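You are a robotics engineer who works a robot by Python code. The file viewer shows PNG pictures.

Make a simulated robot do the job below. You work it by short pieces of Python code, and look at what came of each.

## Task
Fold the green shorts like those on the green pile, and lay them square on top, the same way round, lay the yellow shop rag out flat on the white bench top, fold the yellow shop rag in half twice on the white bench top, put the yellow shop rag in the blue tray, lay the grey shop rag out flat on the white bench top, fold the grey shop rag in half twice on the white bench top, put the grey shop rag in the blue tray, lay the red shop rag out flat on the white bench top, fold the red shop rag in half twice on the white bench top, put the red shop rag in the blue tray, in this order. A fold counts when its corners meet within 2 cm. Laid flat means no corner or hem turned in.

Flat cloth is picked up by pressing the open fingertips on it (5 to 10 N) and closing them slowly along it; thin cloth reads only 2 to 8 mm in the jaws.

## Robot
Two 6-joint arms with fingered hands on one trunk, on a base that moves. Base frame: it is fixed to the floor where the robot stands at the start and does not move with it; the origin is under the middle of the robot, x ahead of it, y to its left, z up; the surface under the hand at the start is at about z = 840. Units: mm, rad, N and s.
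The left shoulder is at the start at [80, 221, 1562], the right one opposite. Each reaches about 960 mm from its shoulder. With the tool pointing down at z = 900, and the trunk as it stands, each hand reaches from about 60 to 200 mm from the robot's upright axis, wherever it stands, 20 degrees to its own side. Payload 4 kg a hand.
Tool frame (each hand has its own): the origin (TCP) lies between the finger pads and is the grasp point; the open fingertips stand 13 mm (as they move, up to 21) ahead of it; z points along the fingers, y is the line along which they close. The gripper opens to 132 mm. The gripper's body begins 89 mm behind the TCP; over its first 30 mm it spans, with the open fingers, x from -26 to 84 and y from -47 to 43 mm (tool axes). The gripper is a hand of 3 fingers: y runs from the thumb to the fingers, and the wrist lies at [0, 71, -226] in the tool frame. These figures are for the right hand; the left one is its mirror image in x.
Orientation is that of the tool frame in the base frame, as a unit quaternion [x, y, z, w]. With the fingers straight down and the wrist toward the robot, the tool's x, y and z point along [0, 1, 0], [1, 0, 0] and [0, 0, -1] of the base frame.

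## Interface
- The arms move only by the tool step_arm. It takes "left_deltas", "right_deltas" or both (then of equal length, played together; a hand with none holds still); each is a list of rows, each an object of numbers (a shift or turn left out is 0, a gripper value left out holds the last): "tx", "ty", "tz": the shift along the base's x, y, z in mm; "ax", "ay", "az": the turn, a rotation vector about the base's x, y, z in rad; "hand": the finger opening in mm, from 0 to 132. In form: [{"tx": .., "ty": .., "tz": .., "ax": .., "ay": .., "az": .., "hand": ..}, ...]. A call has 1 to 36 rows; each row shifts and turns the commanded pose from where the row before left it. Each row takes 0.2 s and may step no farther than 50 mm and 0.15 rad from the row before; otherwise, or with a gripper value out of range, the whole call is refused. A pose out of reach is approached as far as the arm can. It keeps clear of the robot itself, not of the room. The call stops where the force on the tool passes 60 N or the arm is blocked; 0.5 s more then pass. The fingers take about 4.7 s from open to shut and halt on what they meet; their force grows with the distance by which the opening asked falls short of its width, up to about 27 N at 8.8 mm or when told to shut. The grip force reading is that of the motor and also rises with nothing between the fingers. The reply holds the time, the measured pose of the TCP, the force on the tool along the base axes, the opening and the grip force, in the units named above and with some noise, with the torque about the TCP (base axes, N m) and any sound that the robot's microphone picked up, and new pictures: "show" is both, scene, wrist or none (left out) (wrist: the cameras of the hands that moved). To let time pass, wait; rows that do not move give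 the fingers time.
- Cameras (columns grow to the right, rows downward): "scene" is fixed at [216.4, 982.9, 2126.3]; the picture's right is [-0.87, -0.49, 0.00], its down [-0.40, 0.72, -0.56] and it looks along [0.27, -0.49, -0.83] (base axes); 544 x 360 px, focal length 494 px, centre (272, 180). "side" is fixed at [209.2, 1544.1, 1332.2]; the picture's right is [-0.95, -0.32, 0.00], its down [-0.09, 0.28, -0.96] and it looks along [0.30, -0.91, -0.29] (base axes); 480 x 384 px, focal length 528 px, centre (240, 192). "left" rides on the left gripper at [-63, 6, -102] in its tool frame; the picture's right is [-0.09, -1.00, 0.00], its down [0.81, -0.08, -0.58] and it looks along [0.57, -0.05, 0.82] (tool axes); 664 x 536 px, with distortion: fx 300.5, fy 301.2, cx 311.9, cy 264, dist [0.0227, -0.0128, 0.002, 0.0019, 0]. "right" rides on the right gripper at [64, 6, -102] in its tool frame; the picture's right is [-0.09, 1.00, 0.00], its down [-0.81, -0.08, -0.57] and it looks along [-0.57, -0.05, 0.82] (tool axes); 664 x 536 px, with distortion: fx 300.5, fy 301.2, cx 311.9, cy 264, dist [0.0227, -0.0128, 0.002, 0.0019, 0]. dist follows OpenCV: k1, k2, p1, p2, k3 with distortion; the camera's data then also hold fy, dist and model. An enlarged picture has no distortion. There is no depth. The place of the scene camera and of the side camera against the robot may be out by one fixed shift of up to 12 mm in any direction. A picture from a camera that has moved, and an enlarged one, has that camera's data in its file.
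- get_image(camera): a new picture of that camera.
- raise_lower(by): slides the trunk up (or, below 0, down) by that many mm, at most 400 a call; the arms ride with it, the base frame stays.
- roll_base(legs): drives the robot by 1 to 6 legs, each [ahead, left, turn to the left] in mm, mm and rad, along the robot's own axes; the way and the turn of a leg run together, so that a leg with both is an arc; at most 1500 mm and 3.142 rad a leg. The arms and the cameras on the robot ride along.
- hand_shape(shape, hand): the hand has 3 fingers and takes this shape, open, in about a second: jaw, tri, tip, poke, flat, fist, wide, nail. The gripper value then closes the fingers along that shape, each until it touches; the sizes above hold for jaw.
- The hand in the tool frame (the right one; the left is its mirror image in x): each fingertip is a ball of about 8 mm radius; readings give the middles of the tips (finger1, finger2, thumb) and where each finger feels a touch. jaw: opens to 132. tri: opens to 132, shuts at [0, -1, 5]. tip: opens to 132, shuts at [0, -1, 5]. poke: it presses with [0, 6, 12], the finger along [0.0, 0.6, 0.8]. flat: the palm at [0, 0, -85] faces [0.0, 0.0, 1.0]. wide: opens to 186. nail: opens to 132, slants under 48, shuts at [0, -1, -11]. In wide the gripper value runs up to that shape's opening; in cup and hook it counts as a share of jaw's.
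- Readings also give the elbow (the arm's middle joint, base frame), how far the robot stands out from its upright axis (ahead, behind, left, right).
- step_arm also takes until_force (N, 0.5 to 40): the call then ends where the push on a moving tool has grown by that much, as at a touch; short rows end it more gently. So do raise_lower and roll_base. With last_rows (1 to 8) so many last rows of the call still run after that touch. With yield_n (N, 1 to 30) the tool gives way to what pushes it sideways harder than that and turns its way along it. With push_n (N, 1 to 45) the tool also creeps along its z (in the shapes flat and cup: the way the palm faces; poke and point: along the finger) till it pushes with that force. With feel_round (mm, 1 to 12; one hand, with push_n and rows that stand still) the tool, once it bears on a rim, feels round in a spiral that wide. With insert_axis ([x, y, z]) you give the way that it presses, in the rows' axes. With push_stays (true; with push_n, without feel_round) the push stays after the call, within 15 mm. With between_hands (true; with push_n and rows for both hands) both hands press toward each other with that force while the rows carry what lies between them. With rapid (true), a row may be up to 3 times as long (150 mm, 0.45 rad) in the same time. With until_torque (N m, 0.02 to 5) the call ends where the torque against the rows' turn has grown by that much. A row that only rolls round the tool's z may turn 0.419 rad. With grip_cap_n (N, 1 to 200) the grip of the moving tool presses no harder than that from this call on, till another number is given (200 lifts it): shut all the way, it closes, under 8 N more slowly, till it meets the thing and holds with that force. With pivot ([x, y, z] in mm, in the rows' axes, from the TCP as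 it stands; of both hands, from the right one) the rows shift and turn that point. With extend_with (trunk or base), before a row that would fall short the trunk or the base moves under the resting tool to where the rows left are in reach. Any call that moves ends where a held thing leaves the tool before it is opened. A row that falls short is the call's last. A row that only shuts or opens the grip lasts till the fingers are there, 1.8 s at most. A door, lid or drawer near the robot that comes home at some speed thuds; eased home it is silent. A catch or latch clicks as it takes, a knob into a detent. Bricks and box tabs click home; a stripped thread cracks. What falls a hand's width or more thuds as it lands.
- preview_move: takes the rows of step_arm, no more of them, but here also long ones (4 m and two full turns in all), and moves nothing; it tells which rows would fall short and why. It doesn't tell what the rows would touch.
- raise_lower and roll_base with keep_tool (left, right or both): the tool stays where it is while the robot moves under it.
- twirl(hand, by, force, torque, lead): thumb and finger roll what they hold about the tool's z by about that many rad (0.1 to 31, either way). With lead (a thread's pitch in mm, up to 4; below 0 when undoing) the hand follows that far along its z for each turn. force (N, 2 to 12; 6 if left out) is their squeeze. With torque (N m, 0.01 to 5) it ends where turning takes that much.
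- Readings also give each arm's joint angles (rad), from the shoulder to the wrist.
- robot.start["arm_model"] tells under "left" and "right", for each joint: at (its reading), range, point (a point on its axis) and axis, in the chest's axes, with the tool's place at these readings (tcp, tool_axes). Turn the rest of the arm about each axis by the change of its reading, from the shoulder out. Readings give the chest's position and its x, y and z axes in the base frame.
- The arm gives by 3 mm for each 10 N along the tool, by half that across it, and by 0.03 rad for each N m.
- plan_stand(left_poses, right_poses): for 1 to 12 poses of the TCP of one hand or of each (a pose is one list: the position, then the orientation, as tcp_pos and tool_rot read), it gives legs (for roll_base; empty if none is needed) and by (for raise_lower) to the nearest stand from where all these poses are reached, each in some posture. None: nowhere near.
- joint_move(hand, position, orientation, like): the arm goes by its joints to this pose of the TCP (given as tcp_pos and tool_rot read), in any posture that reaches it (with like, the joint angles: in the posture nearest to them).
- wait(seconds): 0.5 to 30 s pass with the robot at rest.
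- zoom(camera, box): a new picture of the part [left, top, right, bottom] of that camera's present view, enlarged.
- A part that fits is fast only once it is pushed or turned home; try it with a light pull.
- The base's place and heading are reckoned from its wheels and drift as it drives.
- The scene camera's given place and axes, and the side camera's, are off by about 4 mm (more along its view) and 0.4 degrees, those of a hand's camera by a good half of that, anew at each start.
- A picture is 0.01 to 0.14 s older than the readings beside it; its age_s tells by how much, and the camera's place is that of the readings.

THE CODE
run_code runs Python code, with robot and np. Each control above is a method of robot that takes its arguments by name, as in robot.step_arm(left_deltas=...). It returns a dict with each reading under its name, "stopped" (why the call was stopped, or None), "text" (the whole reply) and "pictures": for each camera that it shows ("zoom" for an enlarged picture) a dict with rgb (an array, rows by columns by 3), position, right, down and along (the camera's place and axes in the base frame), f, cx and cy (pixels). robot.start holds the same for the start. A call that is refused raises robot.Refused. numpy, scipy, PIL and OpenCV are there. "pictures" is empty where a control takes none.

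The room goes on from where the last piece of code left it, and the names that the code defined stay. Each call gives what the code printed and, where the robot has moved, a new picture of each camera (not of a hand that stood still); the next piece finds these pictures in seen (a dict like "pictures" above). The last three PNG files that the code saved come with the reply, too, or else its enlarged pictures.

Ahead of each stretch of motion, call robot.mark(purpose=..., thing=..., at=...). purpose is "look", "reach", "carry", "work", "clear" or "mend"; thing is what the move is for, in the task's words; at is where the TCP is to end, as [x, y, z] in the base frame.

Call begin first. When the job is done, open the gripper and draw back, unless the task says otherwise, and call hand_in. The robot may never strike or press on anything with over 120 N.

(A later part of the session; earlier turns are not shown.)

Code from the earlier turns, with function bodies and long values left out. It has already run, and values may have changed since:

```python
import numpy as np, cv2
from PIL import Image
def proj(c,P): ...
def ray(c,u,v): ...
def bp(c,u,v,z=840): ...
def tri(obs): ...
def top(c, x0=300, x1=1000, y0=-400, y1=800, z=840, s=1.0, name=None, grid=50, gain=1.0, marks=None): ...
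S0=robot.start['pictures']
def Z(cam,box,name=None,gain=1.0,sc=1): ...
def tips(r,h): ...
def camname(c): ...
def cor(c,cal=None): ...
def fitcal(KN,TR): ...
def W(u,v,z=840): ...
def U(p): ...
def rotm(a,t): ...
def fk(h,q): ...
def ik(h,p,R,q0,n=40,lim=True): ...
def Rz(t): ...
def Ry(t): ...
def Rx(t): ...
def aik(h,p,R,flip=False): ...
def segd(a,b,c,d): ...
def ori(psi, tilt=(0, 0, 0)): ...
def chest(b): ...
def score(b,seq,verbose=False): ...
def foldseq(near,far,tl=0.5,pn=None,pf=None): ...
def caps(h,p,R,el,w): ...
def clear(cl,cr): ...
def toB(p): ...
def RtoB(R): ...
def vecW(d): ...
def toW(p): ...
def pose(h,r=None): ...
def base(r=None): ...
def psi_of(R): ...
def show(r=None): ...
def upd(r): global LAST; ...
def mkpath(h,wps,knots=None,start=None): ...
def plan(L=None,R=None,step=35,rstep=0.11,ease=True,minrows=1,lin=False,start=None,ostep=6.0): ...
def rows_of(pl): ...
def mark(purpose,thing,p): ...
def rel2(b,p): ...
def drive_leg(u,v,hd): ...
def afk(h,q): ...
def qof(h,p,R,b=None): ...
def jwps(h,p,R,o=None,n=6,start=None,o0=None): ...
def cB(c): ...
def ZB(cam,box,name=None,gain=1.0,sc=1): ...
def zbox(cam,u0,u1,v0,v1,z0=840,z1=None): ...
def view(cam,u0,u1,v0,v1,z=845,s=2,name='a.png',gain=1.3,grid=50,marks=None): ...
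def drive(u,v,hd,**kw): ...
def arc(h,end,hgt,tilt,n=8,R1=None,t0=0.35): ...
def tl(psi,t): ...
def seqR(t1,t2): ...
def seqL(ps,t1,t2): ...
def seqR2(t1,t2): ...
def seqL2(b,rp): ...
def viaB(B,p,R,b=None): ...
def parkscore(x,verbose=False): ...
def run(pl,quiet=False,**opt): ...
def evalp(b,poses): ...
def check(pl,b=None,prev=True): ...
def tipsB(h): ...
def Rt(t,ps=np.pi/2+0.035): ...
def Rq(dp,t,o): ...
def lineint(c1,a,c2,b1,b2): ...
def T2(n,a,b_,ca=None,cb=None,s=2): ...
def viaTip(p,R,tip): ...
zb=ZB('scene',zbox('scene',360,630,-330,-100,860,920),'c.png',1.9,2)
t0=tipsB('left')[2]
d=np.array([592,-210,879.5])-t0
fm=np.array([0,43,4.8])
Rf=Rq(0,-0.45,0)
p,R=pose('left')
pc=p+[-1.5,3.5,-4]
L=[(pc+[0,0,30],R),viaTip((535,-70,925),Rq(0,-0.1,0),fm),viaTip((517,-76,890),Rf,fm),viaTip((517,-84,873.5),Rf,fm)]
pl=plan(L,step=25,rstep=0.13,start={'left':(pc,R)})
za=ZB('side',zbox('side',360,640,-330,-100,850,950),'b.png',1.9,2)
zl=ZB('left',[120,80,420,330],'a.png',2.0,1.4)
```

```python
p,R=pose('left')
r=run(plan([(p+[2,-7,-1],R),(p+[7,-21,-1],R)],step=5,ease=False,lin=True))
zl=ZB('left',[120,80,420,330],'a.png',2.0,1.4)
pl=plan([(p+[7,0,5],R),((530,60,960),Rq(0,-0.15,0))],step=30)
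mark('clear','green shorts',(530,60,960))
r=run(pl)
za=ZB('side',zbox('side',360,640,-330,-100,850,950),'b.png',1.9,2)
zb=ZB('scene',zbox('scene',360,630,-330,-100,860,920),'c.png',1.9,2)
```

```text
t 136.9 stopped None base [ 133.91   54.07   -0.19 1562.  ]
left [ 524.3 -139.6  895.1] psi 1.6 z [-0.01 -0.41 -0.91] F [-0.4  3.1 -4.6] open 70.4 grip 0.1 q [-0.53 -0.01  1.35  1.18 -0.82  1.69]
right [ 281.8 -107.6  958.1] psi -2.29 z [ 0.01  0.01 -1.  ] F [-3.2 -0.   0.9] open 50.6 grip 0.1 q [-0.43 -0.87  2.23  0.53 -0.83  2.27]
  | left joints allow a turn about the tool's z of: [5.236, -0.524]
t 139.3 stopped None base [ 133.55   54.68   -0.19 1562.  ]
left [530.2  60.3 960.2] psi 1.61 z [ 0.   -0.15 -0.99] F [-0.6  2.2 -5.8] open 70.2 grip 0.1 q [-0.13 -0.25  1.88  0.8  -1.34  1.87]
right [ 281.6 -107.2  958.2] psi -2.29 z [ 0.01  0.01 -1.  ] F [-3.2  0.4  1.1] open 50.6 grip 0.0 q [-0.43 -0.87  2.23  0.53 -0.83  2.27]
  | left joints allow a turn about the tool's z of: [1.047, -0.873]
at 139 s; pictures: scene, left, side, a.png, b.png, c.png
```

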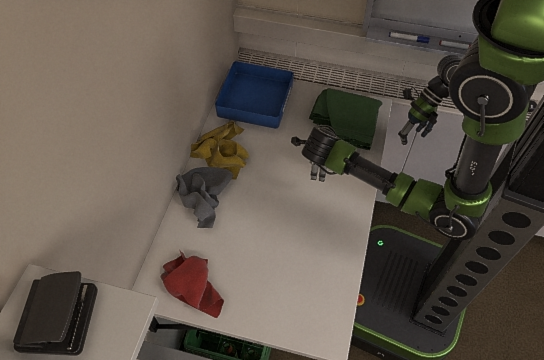

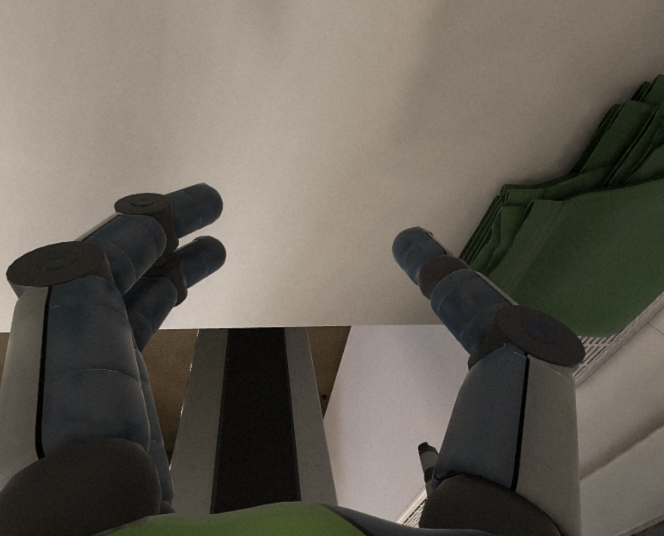

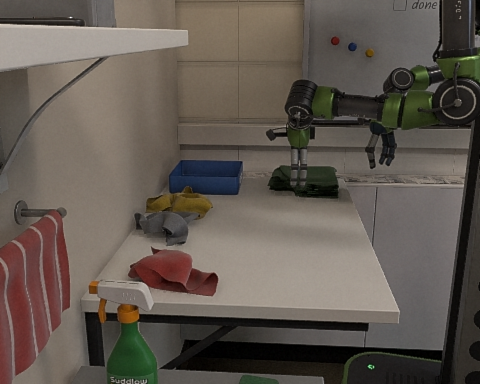

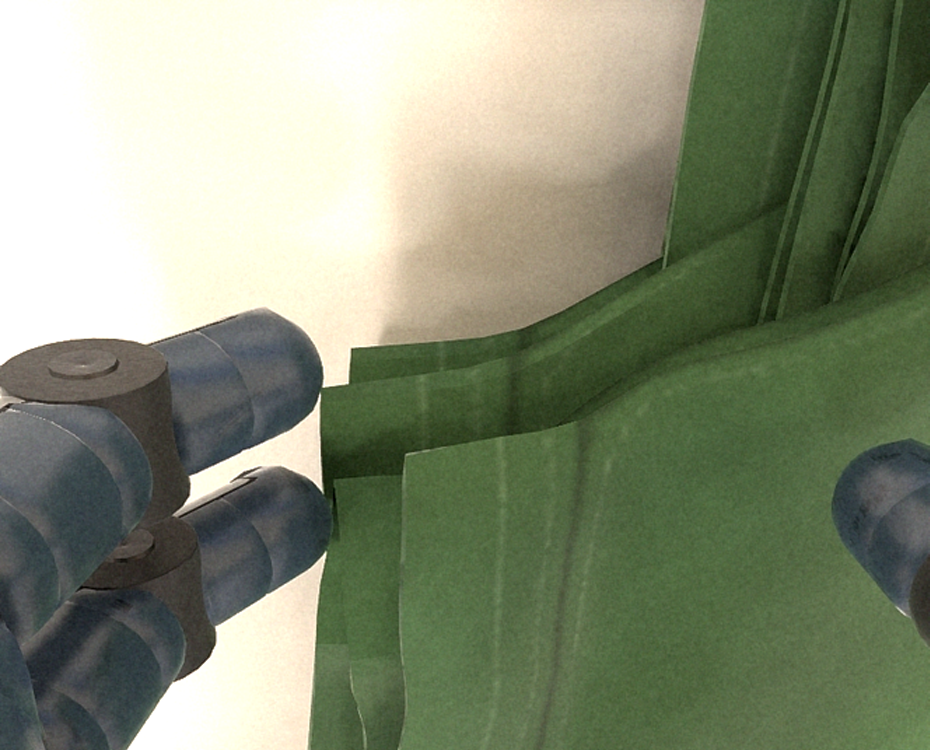

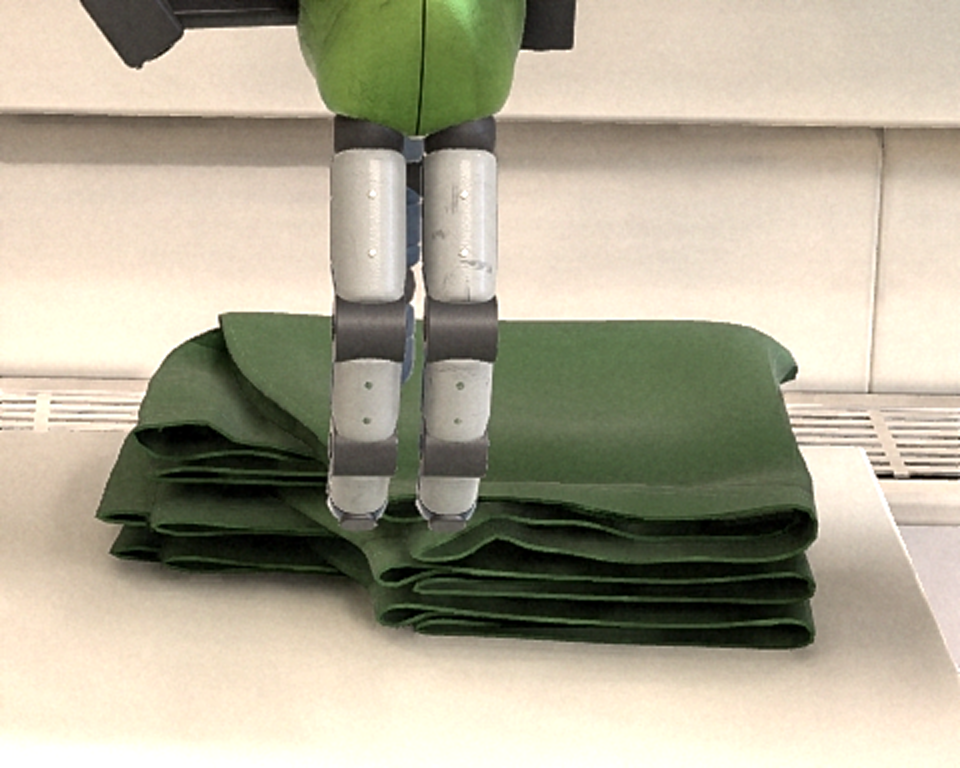

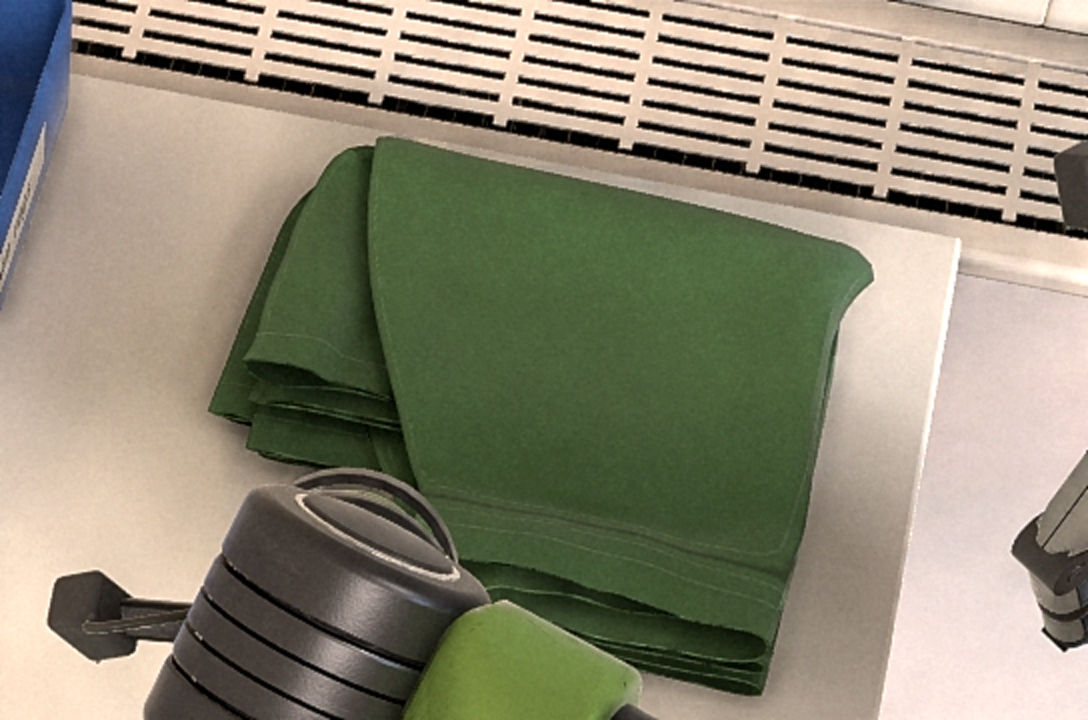

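```python
zl=ZB('left',[450,60,664,280],'a.png',2.2,1.5)
T2('top hem',(135,433),(245,360));T2('low hem',(152,476),(254,403));T2('fold out',(219,314),(378,138));T2('fold in',(797,370),(873,275));T2('spine waist',(817,533),(767,650))
zy=ZB('scene',zbox('scene',740,970,-140,140,840,900),'b.png',1.5,2)
zs=ZB('side',zbox('side',740,970,-140,140,840,900),'c.png',1.6,2)
```

```text
top hem [ 601.7 -185.2  885.2] [0.1, 0.1]
low hem [ 595.7 -175.5  873.9] [0.1, 0.1]
fold out [ 574.8 -295.7  896.7] [0.3, 0.3]
fold in [ 383.8 -284.2  884.6] [0.1, 0.1]
spine waist [ 396.7 -101.8  881.7] [0.1, 0.1]
at 139 s; pictures: a.png, b.png, c.png
```

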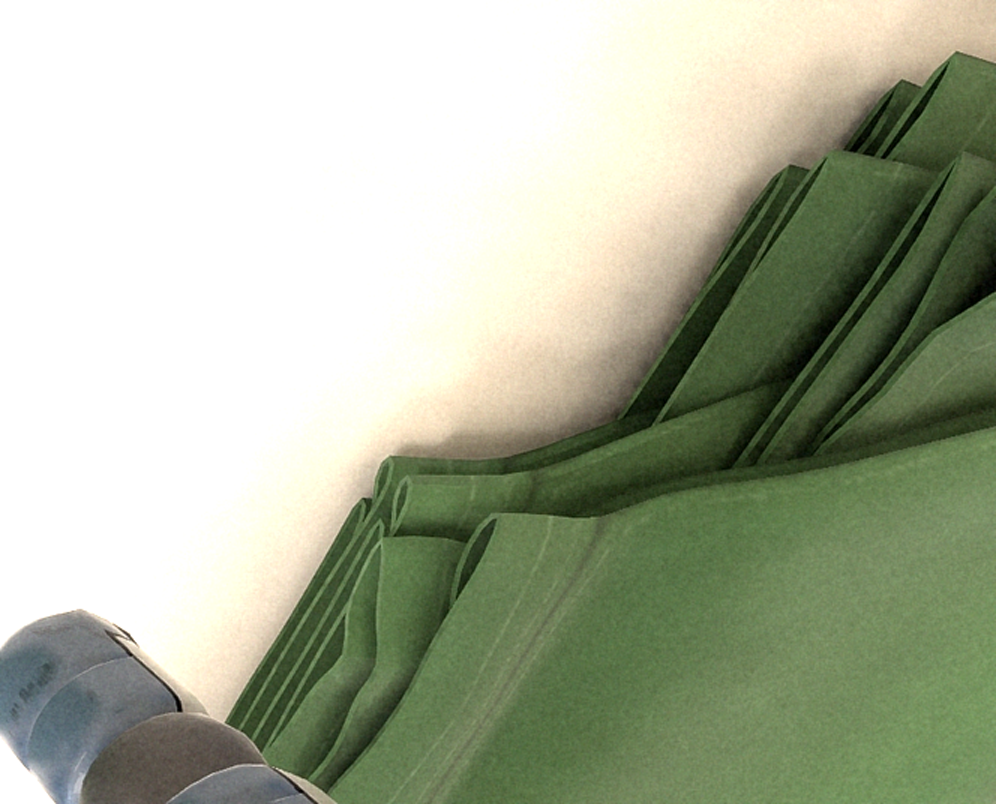

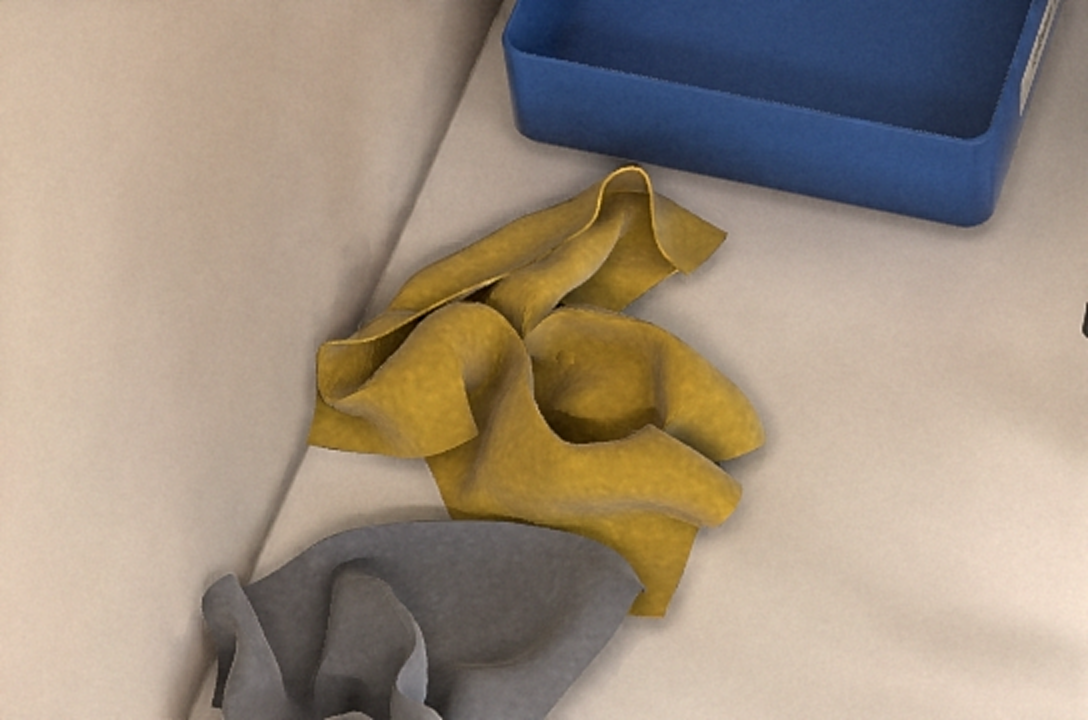

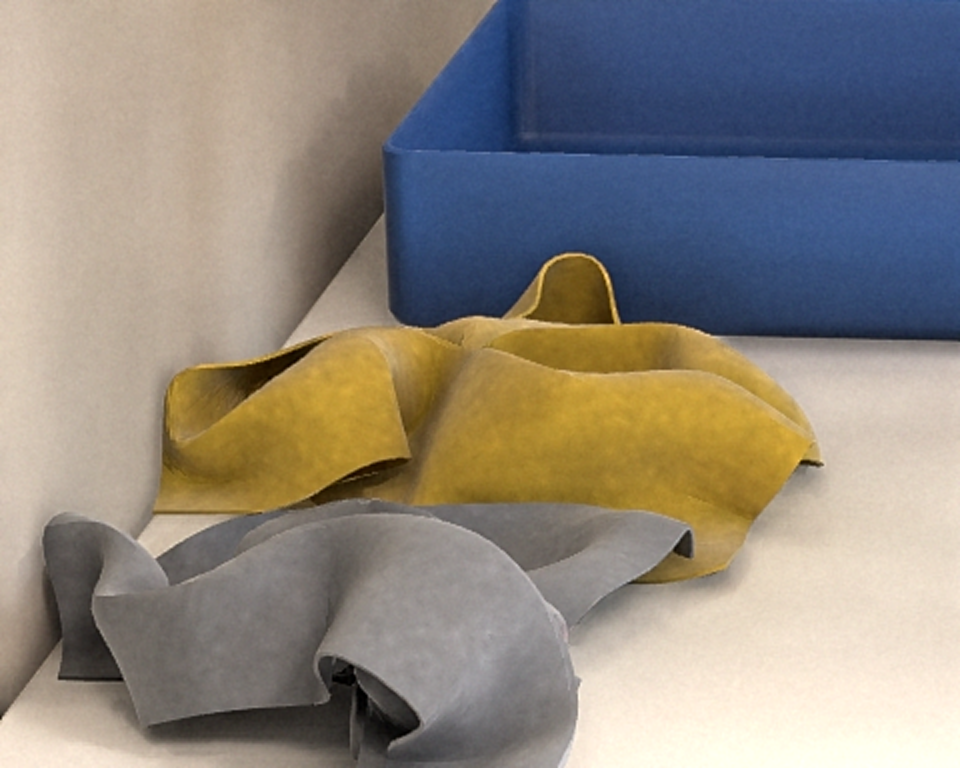

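```python
print('low waist',tri([(za,410/2,555/2),(zl,382/1.5,538/1.5)]),'top waist',bp(zl,497/1.5,513/1.5,882),'pile',bp(zl,408/1.5,476/1.5,863))
for n,a,b_ in(('A near-left',(728,569),(665,615)),('raised',(411,458),(478,436)),('wall',(155,512),(308,445)),('wall top',(178,372),(322,345)),('loop',(580,255),(630,167)),('grey tip',(692,558),(645,590)),('n1',(812,442),(742,490)),('tray corner',(386,148),(503,38))):
    T2(n,a,b_,zs,zy)
print(bp(zy,727/2,235/2,842),bp(zy,688/2,273/2,842))
top(zy,720,980,-140,160,z=850,s=3.5,name='a.png',gain=1.5)
top(cB(S0['left']),720,980,-140,160,z=850,s=3.5,name='b.png',gain=1.4)
```

```text
low waist (array([ 517.1, -100.9,  872.3]), [0.4, 0.4]) top waist [ 527.3 -114.4  882. ] pile [ 527.  -108.8  863. ]
A near-left [780.9 105.1 845.7] [0.1, 0.1]
raised [880.2  44.1 854.6] [0.2, 0.2]
wall [952.4  56.9 840.7] [0.0, 0.0]
wall top [951.2  28.3 873.7] [0.2, 0.2]
loop [854.3 -94.7 875.3] [0.5, 0.5]
grey tip [792.4  94.9 845. ] [0.2, 0.2]
n1 [763.7  50.1 864.6] [0.3, 0.3]
tray corner [ 922.  -133.   897.8] [0.4, 0.4]
[813.  -94.7 842. ] [823.5 -70.2 842. ]
at 139 s; pictures: a.png, b.png
```

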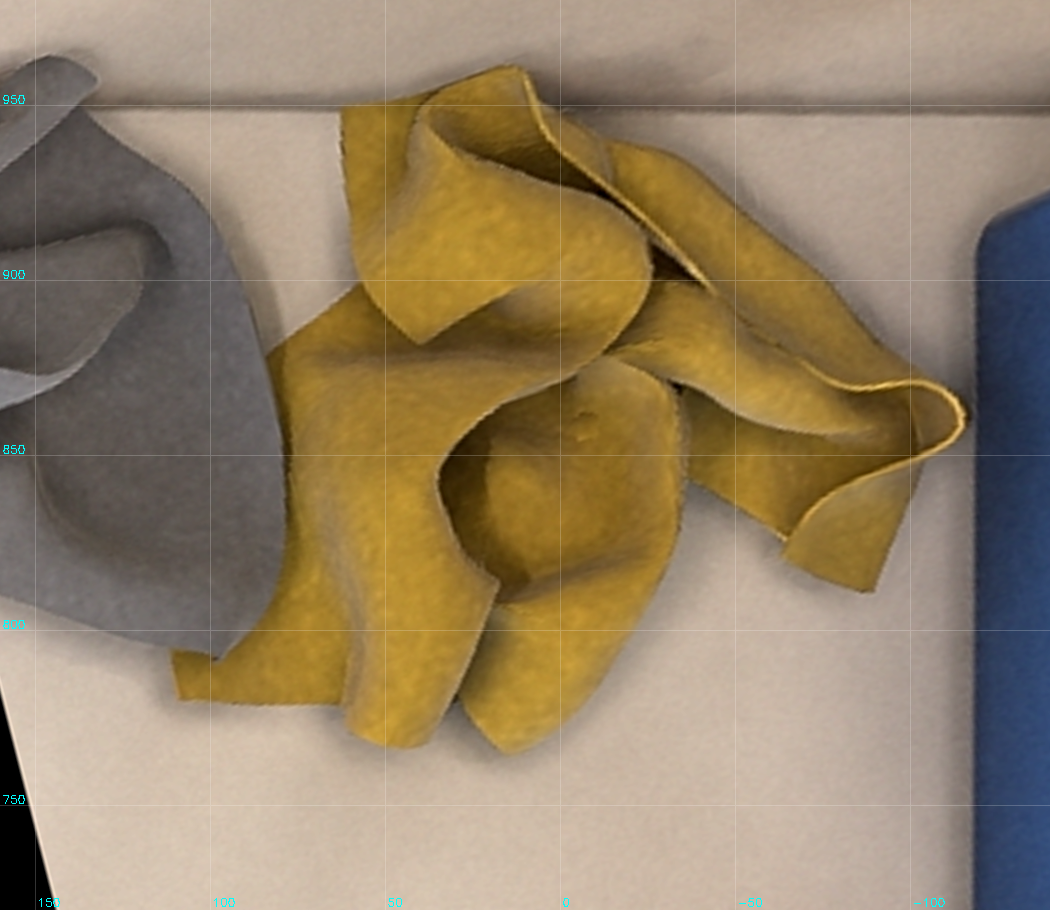

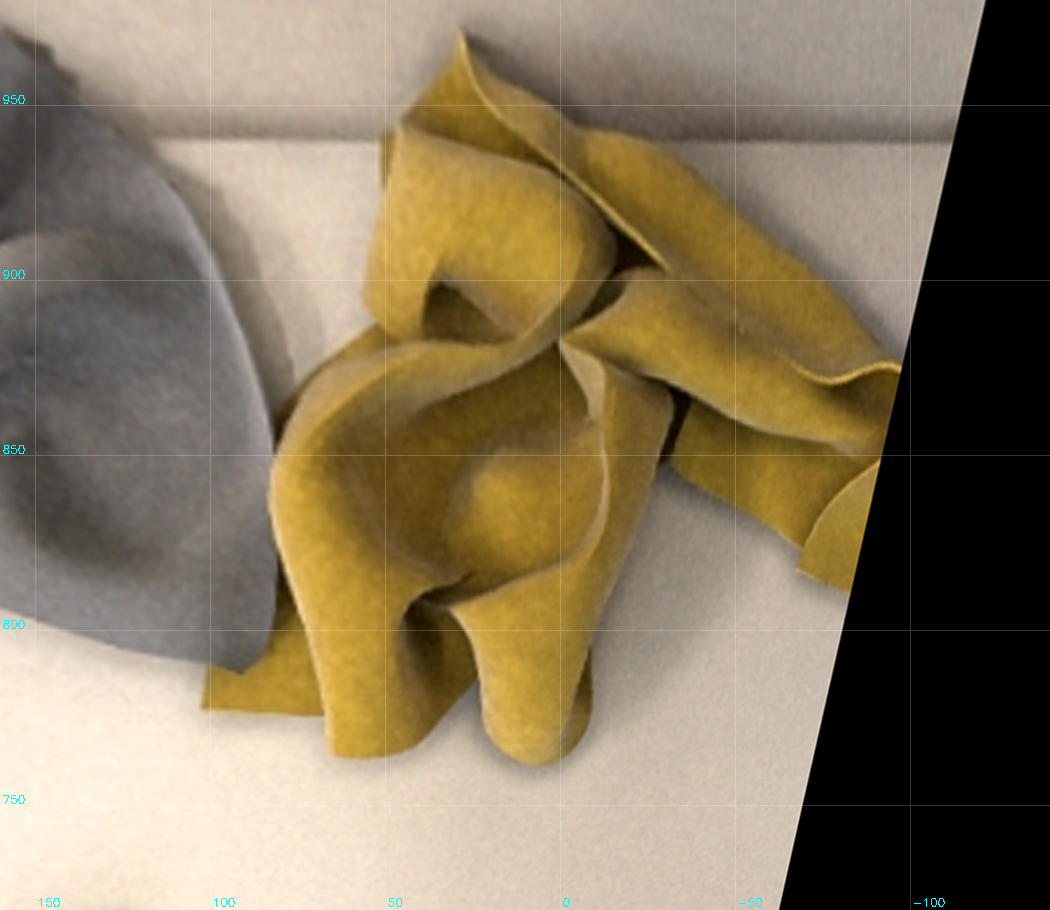

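```python
L=[viaTip((520,-60,895),Rf,fm),viaTip((521,-88,873.5),Rf,fm)]
mark('work','green shorts',viaTip((532,-110,873),Rf,fm)[0])
r=run(plan(L,step=25),quiet=True)
p,R=pose('left');t=tipsB('left')[:2].mean(0);print(t)
d=np.array([532,-110,873.5])-t
r=run(plan([(p+d*[0.2,0.3,1],R),(p+d,R)],step=5,ease=False,lin=True))
zl=ZB('left',[120,80,420,330],'a.png',2.0,1.4)
pl=plan([(p+d+[0,22,6],R),((590,40,950),Rq(0,-0.2,0))],step=30)
mark('clear','green shorts',(590,40,950))
r=run(pl)
za=ZB('side',zbox('side',480,560,-130,-90,850,900),'b.png',1.9,2)
zb=ZB('scene',zbox('scene',480,560,-130,-90,860,890),'c.png',1.9,2)
```

```text
[521.31003273 -88.50113835 873.05098127]
t 143.1 stopped None base [ 133.77   54.31   -0.19 1562.  ]
left [ 533.2 -145.4  896.7] psi 1.61 z [-0.   -0.43 -0.9 ] F [-1.8  3.7 -4.1] open 70.8 grip 0.1 q [-0.52  0.01  1.32  1.21 -0.8   1.66]
right [ 281.7 -107.5  958.1] psi -2.29 z [ 0.01  0.01 -1.  ] F [-3.4  0.1  0.9] open 50.6 grip 0.0 q [-0.43 -0.87  2.23  0.53 -0.83  2.27]
  | left_touch: [-, [13.0, 42.3, 13.1], -]
  | left joints allow a turn about the tool's z of: [5.236, -0.524]
t 145.4 stopped None base [ 134.03   54.55   -0.19 1562.  ]
left [590.3  39.4 950.5] psi 1.61 z [-0.   -0.21 -0.98] F [-0.1  2.2 -6.4] open 70.4 grip 0.0 q [-0.1  -0.09  1.69  0.87 -1.34  1.81]
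right [ 281.9 -107.3  958.1] psi -2.29 z [ 0.01  0.01 -1.  ] F [-3.5  0.7  1.2] open 50.6 grip 0.1 q [-0.43 -0.87  2.23  0.53 -0.83  2.27]
  | left joints allow a turn about the tool's z of: [1.047, -0.873]
at 145 s; pictures: scene, left, side, a.png, b.png, c.png
```

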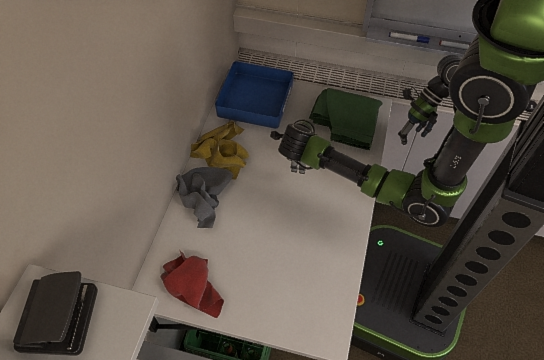

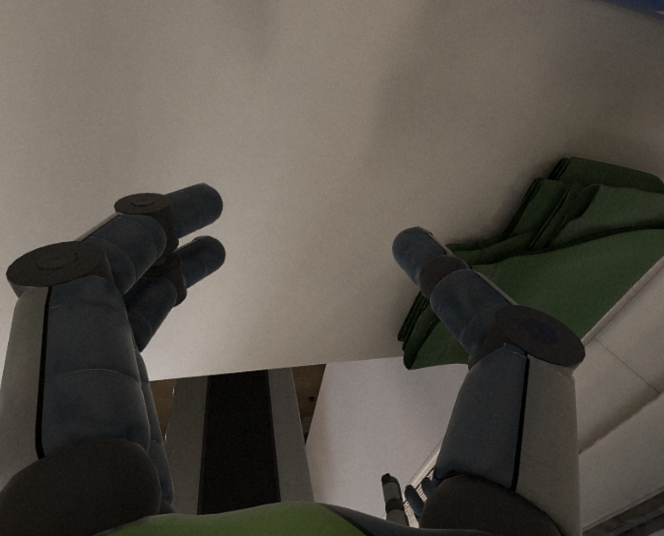

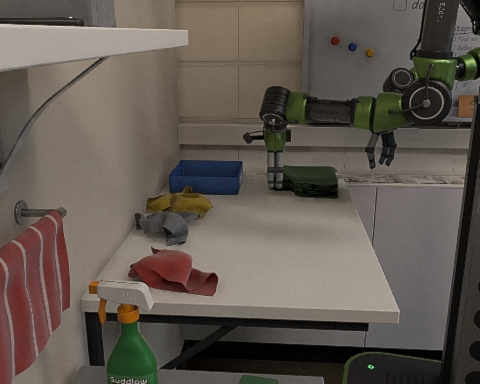

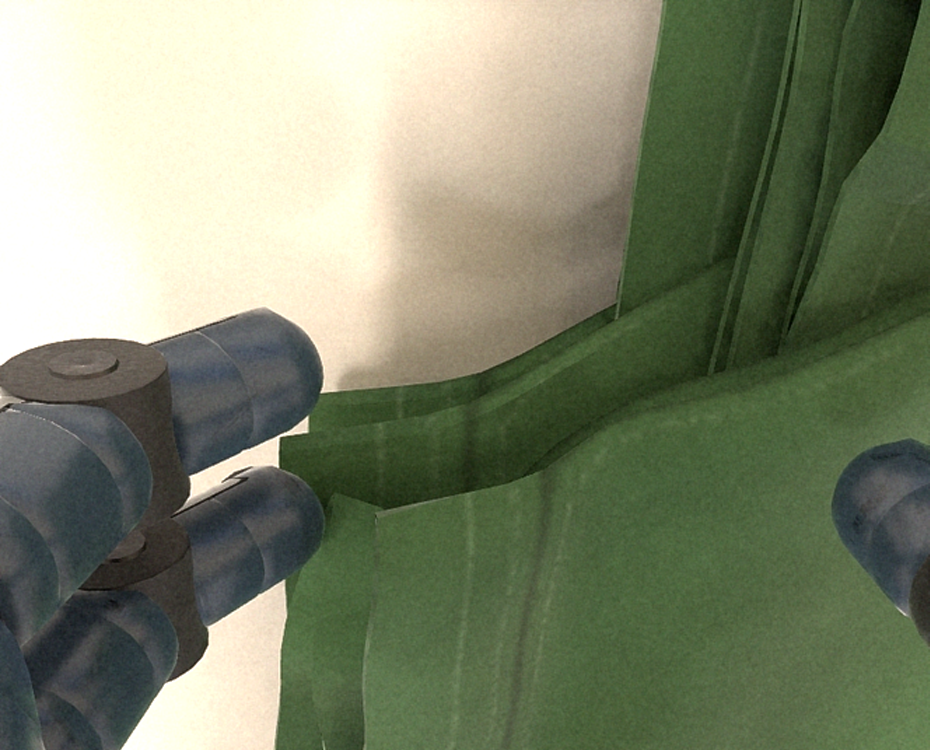

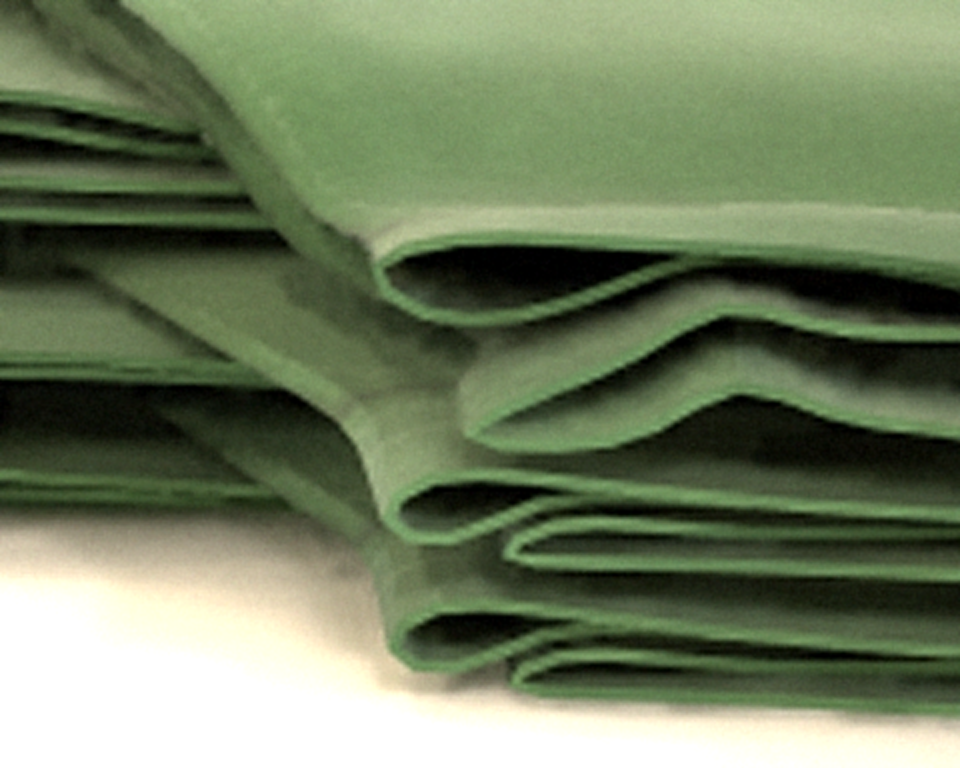

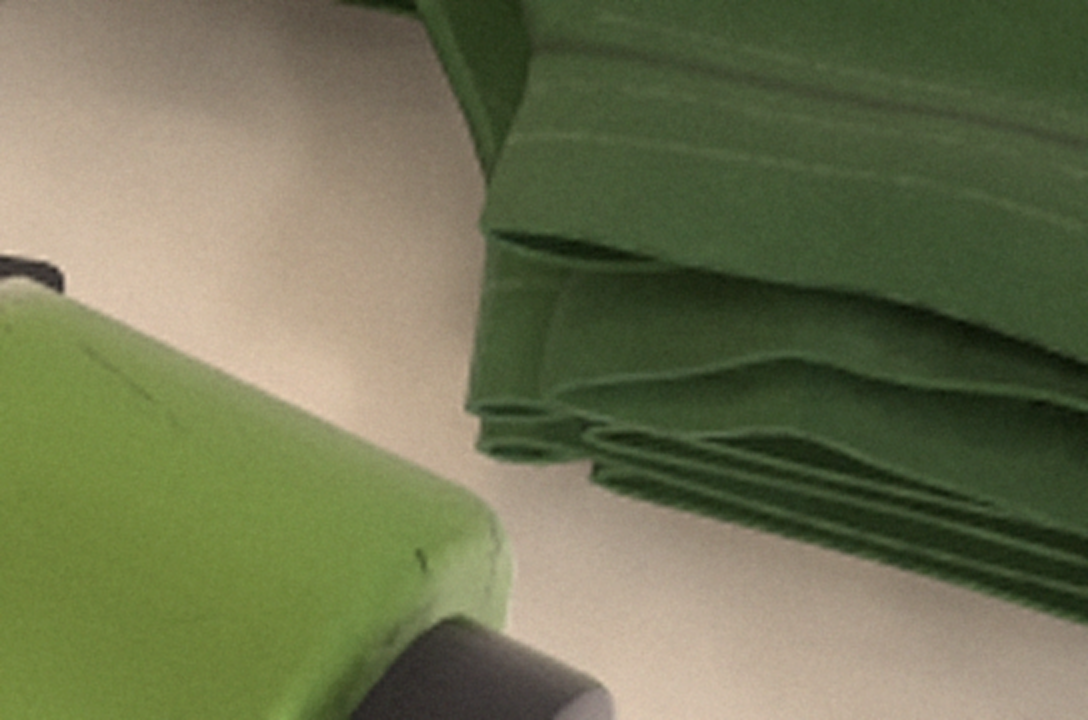

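```python
a=T2('top',(378,270),(483,232));b_=T2('low',(470,435),(545,398));T2('pile',(390,515),(468,408));T2('pile2',(507,552),(583,436));print(a-b_,np.linalg.norm((a-b_)[:2]),np.linalg.norm(a-b_))
```

```text
top [ 528.7 -114.2  885.4] [0.2, 0.2]
low [ 519.6 -106.1  871.5] [0.3, 0.3]
pile [ 527.1 -110.4  862.1] [0.0, 0.0]
pile2 [ 515.5 -113.2  857.8] [0.1, 0.1]
[ 9.1 -8.1 13.9] 12.182774724995967 18.483235647472547
at 145 s; pictures: none, as the robot has not moved
```

```python
zg=ZB('scene',zbox('scene',760,980,60,320,840,900),'a.png',1.6,2)
zgs=ZB('side',zbox('side',760,970,80,310,840,900),'b.png',1.6,2)
top(cB(S0['left']),720,1000,40,340,z=855,s=3.2,name='c.png',gain=1.6)
```

```text
at 145 s; pictures: a.png, b.png, c.png
```

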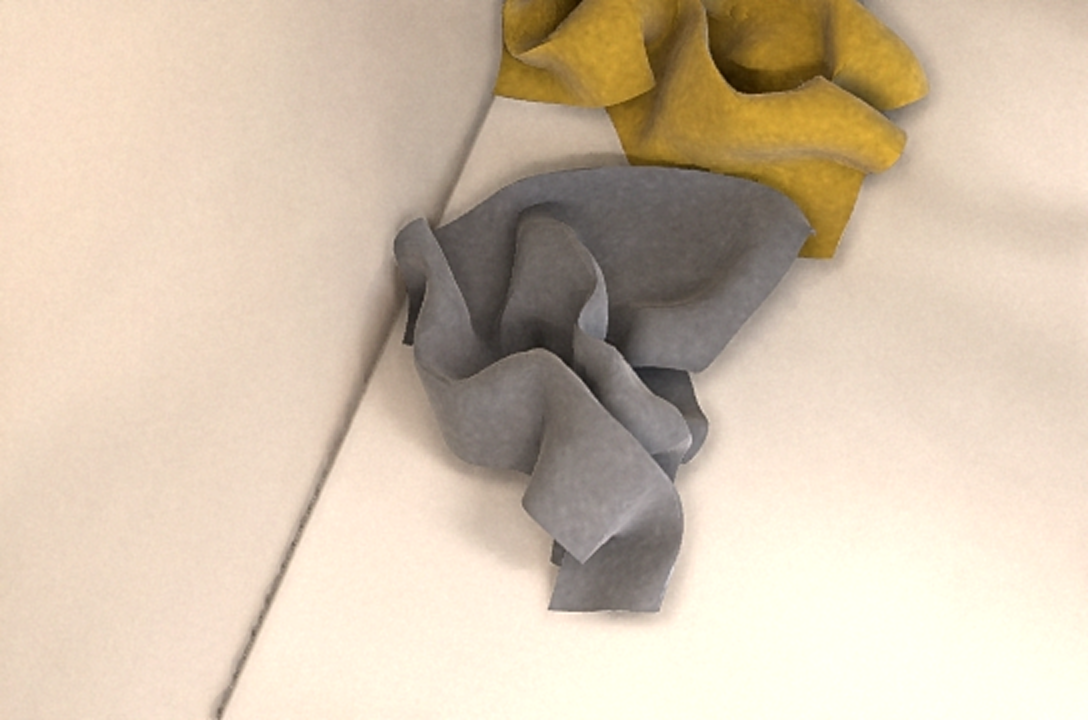

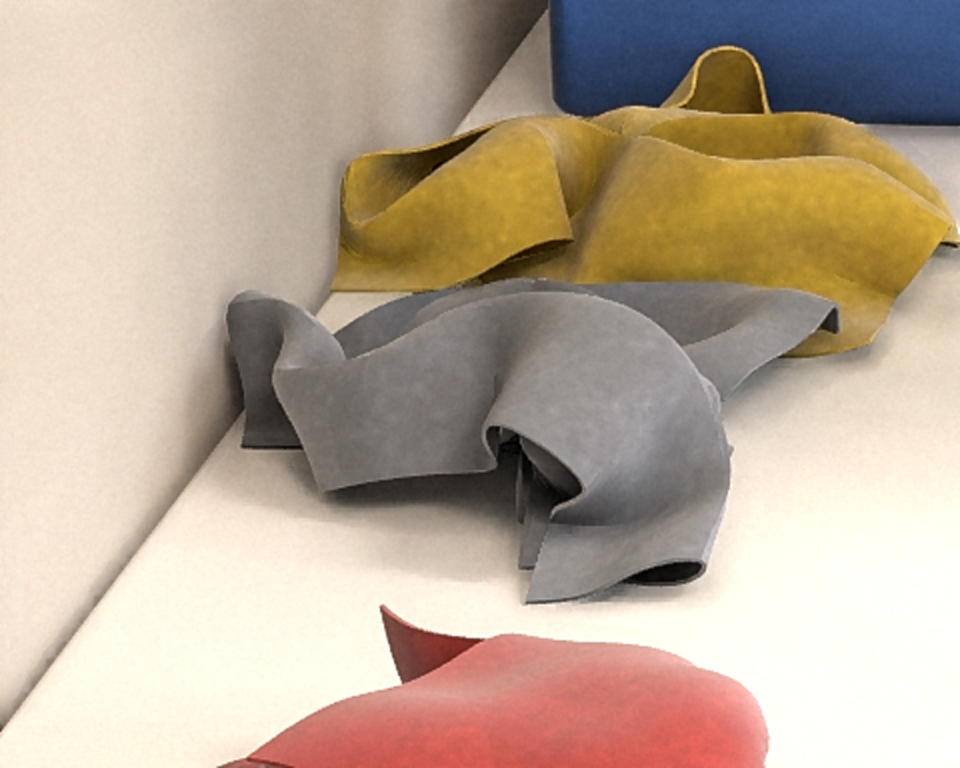

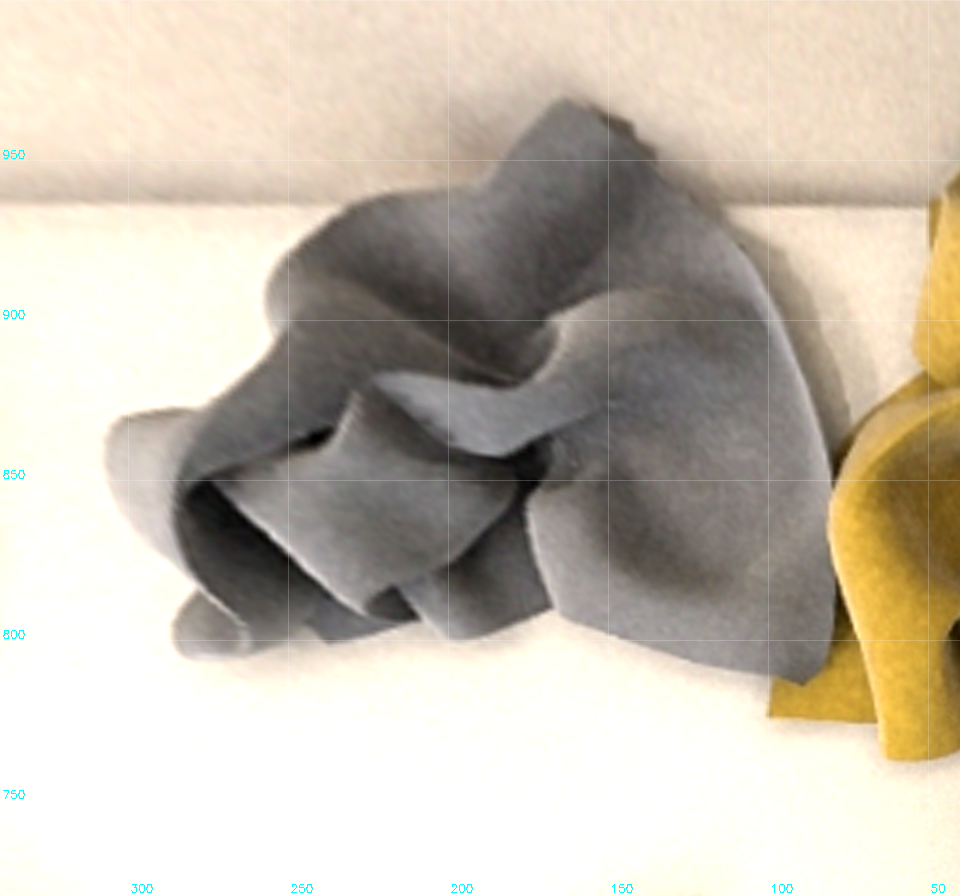

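```python
zrd=ZB('scene',zbox('scene',690,910,360,560,840,900),'a.png',1.6,2)
zrs=ZB('side',zbox('side',690,910,360,550,840,900),'b.png',1.6,2)
```

```text
at 145 s; pictures: a.png, b.png
```

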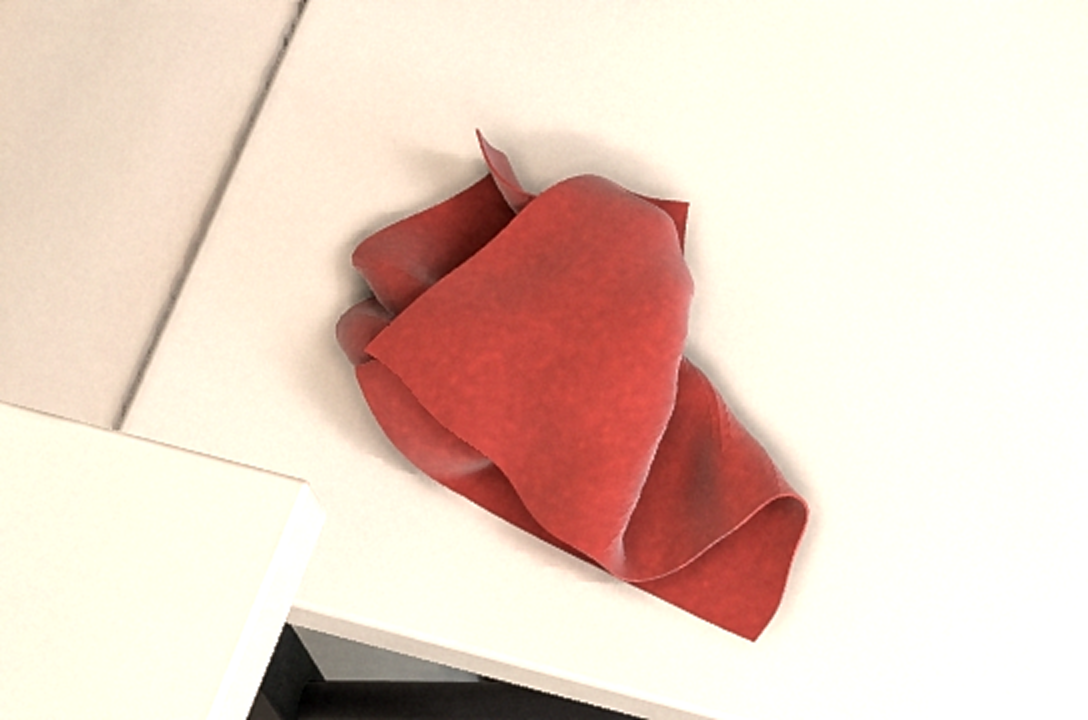

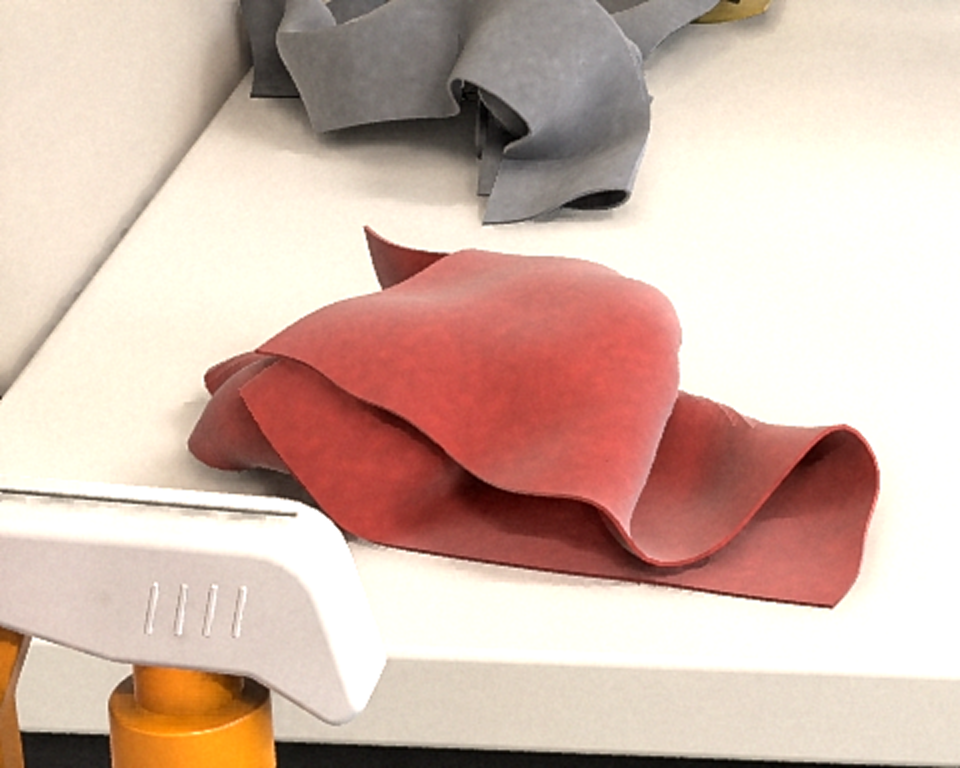

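```python
show()
```

```text
t 145.4 stopped None base [ 134.03   54.55   -0.19 1562.  ]
left [590.3  39.4 950.5] psi 1.61 z [-0.   -0.21 -0.98] F [-0.1  2.2 -6.4] open 70.4 grip 0.0 q [-0.1  -0.09  1.69  0.87 -1.34  1.81]
right [ 281.9 -107.3  958.1] psi -2.29 z [ 0.01  0.01 -1.  ] F [-3.5  0.7  1.2] open 50.6 grip 0.1 q [-0.43 -0.87  2.23  0.53 -0.83  2.27]
  | left joints allow a turn about the tool's z of: [1.047, -0.873]
at 145 s; pictures: none, as the robot has not moved
```

```python
c1=view('scene',340,960,-360,580,z=845,s=1.1,name='a.png',gain=1.2)
zy=ZB('scene',zbox('scene',740,960,-120,150,840,880),'b.png',1.2)
zys=ZB('side',zbox('side',740,960,-120,150,840,900),'c.png',1.3)
print(zy['rgb'].shape,zys['rgb'].shape)
```

```text
(360, 544, 3) (384, 480, 3)
at 145 s; pictures: a.png, b.png, c.png
```

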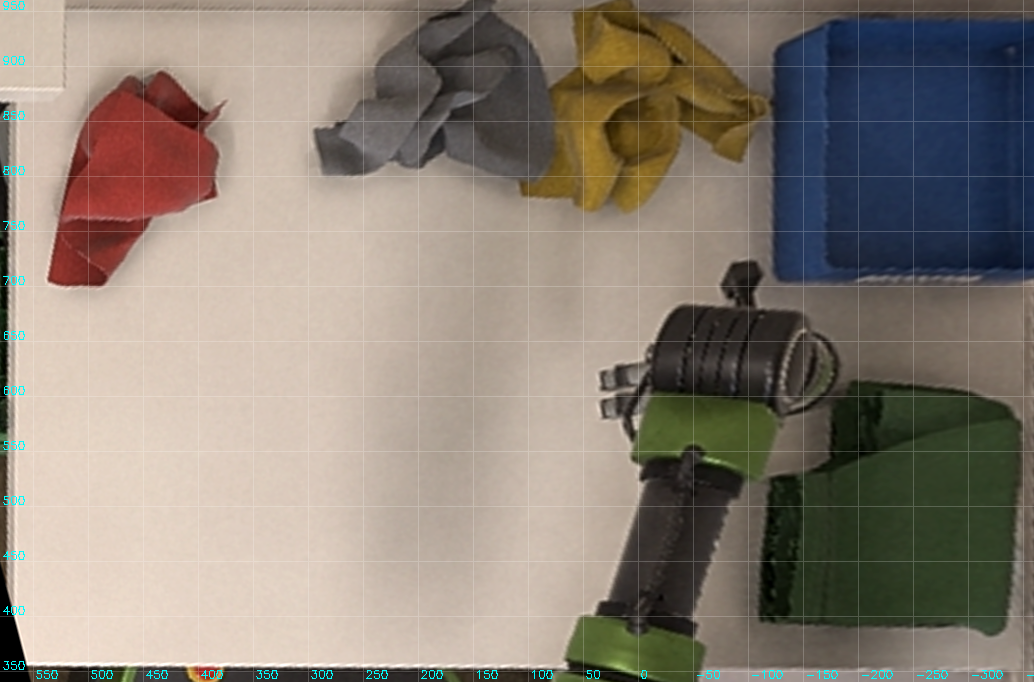

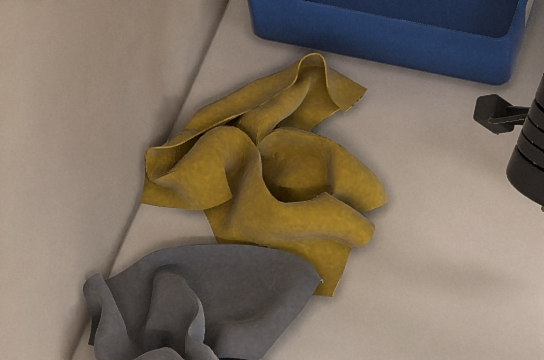

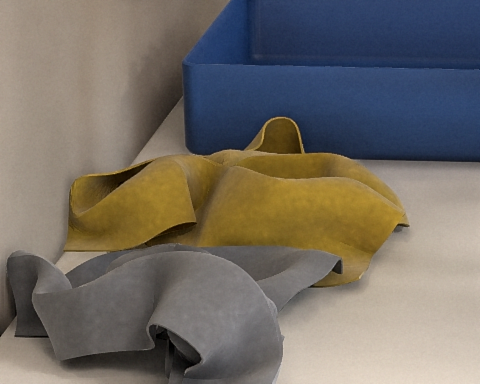

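```python
im=robot.get_image(camera='left')['pictures']['left']
Image.fromarray(im['rgb']).save('a.png')
bx=zbox('scene',750,955,-110,125,840,870);print(bx)
zy=ZB('scene',bx,'b.png',1.4,2)
bx=zbox('side',750,955,-110,125,840,880);print(bx)
zys=ZB('side',bx,'c.png',1.5,2)
```

```text
[180, 112, 264, 188]
[137, 182, 223, 223]
at 145 s; pictures: a.png, b.png, c.png
```

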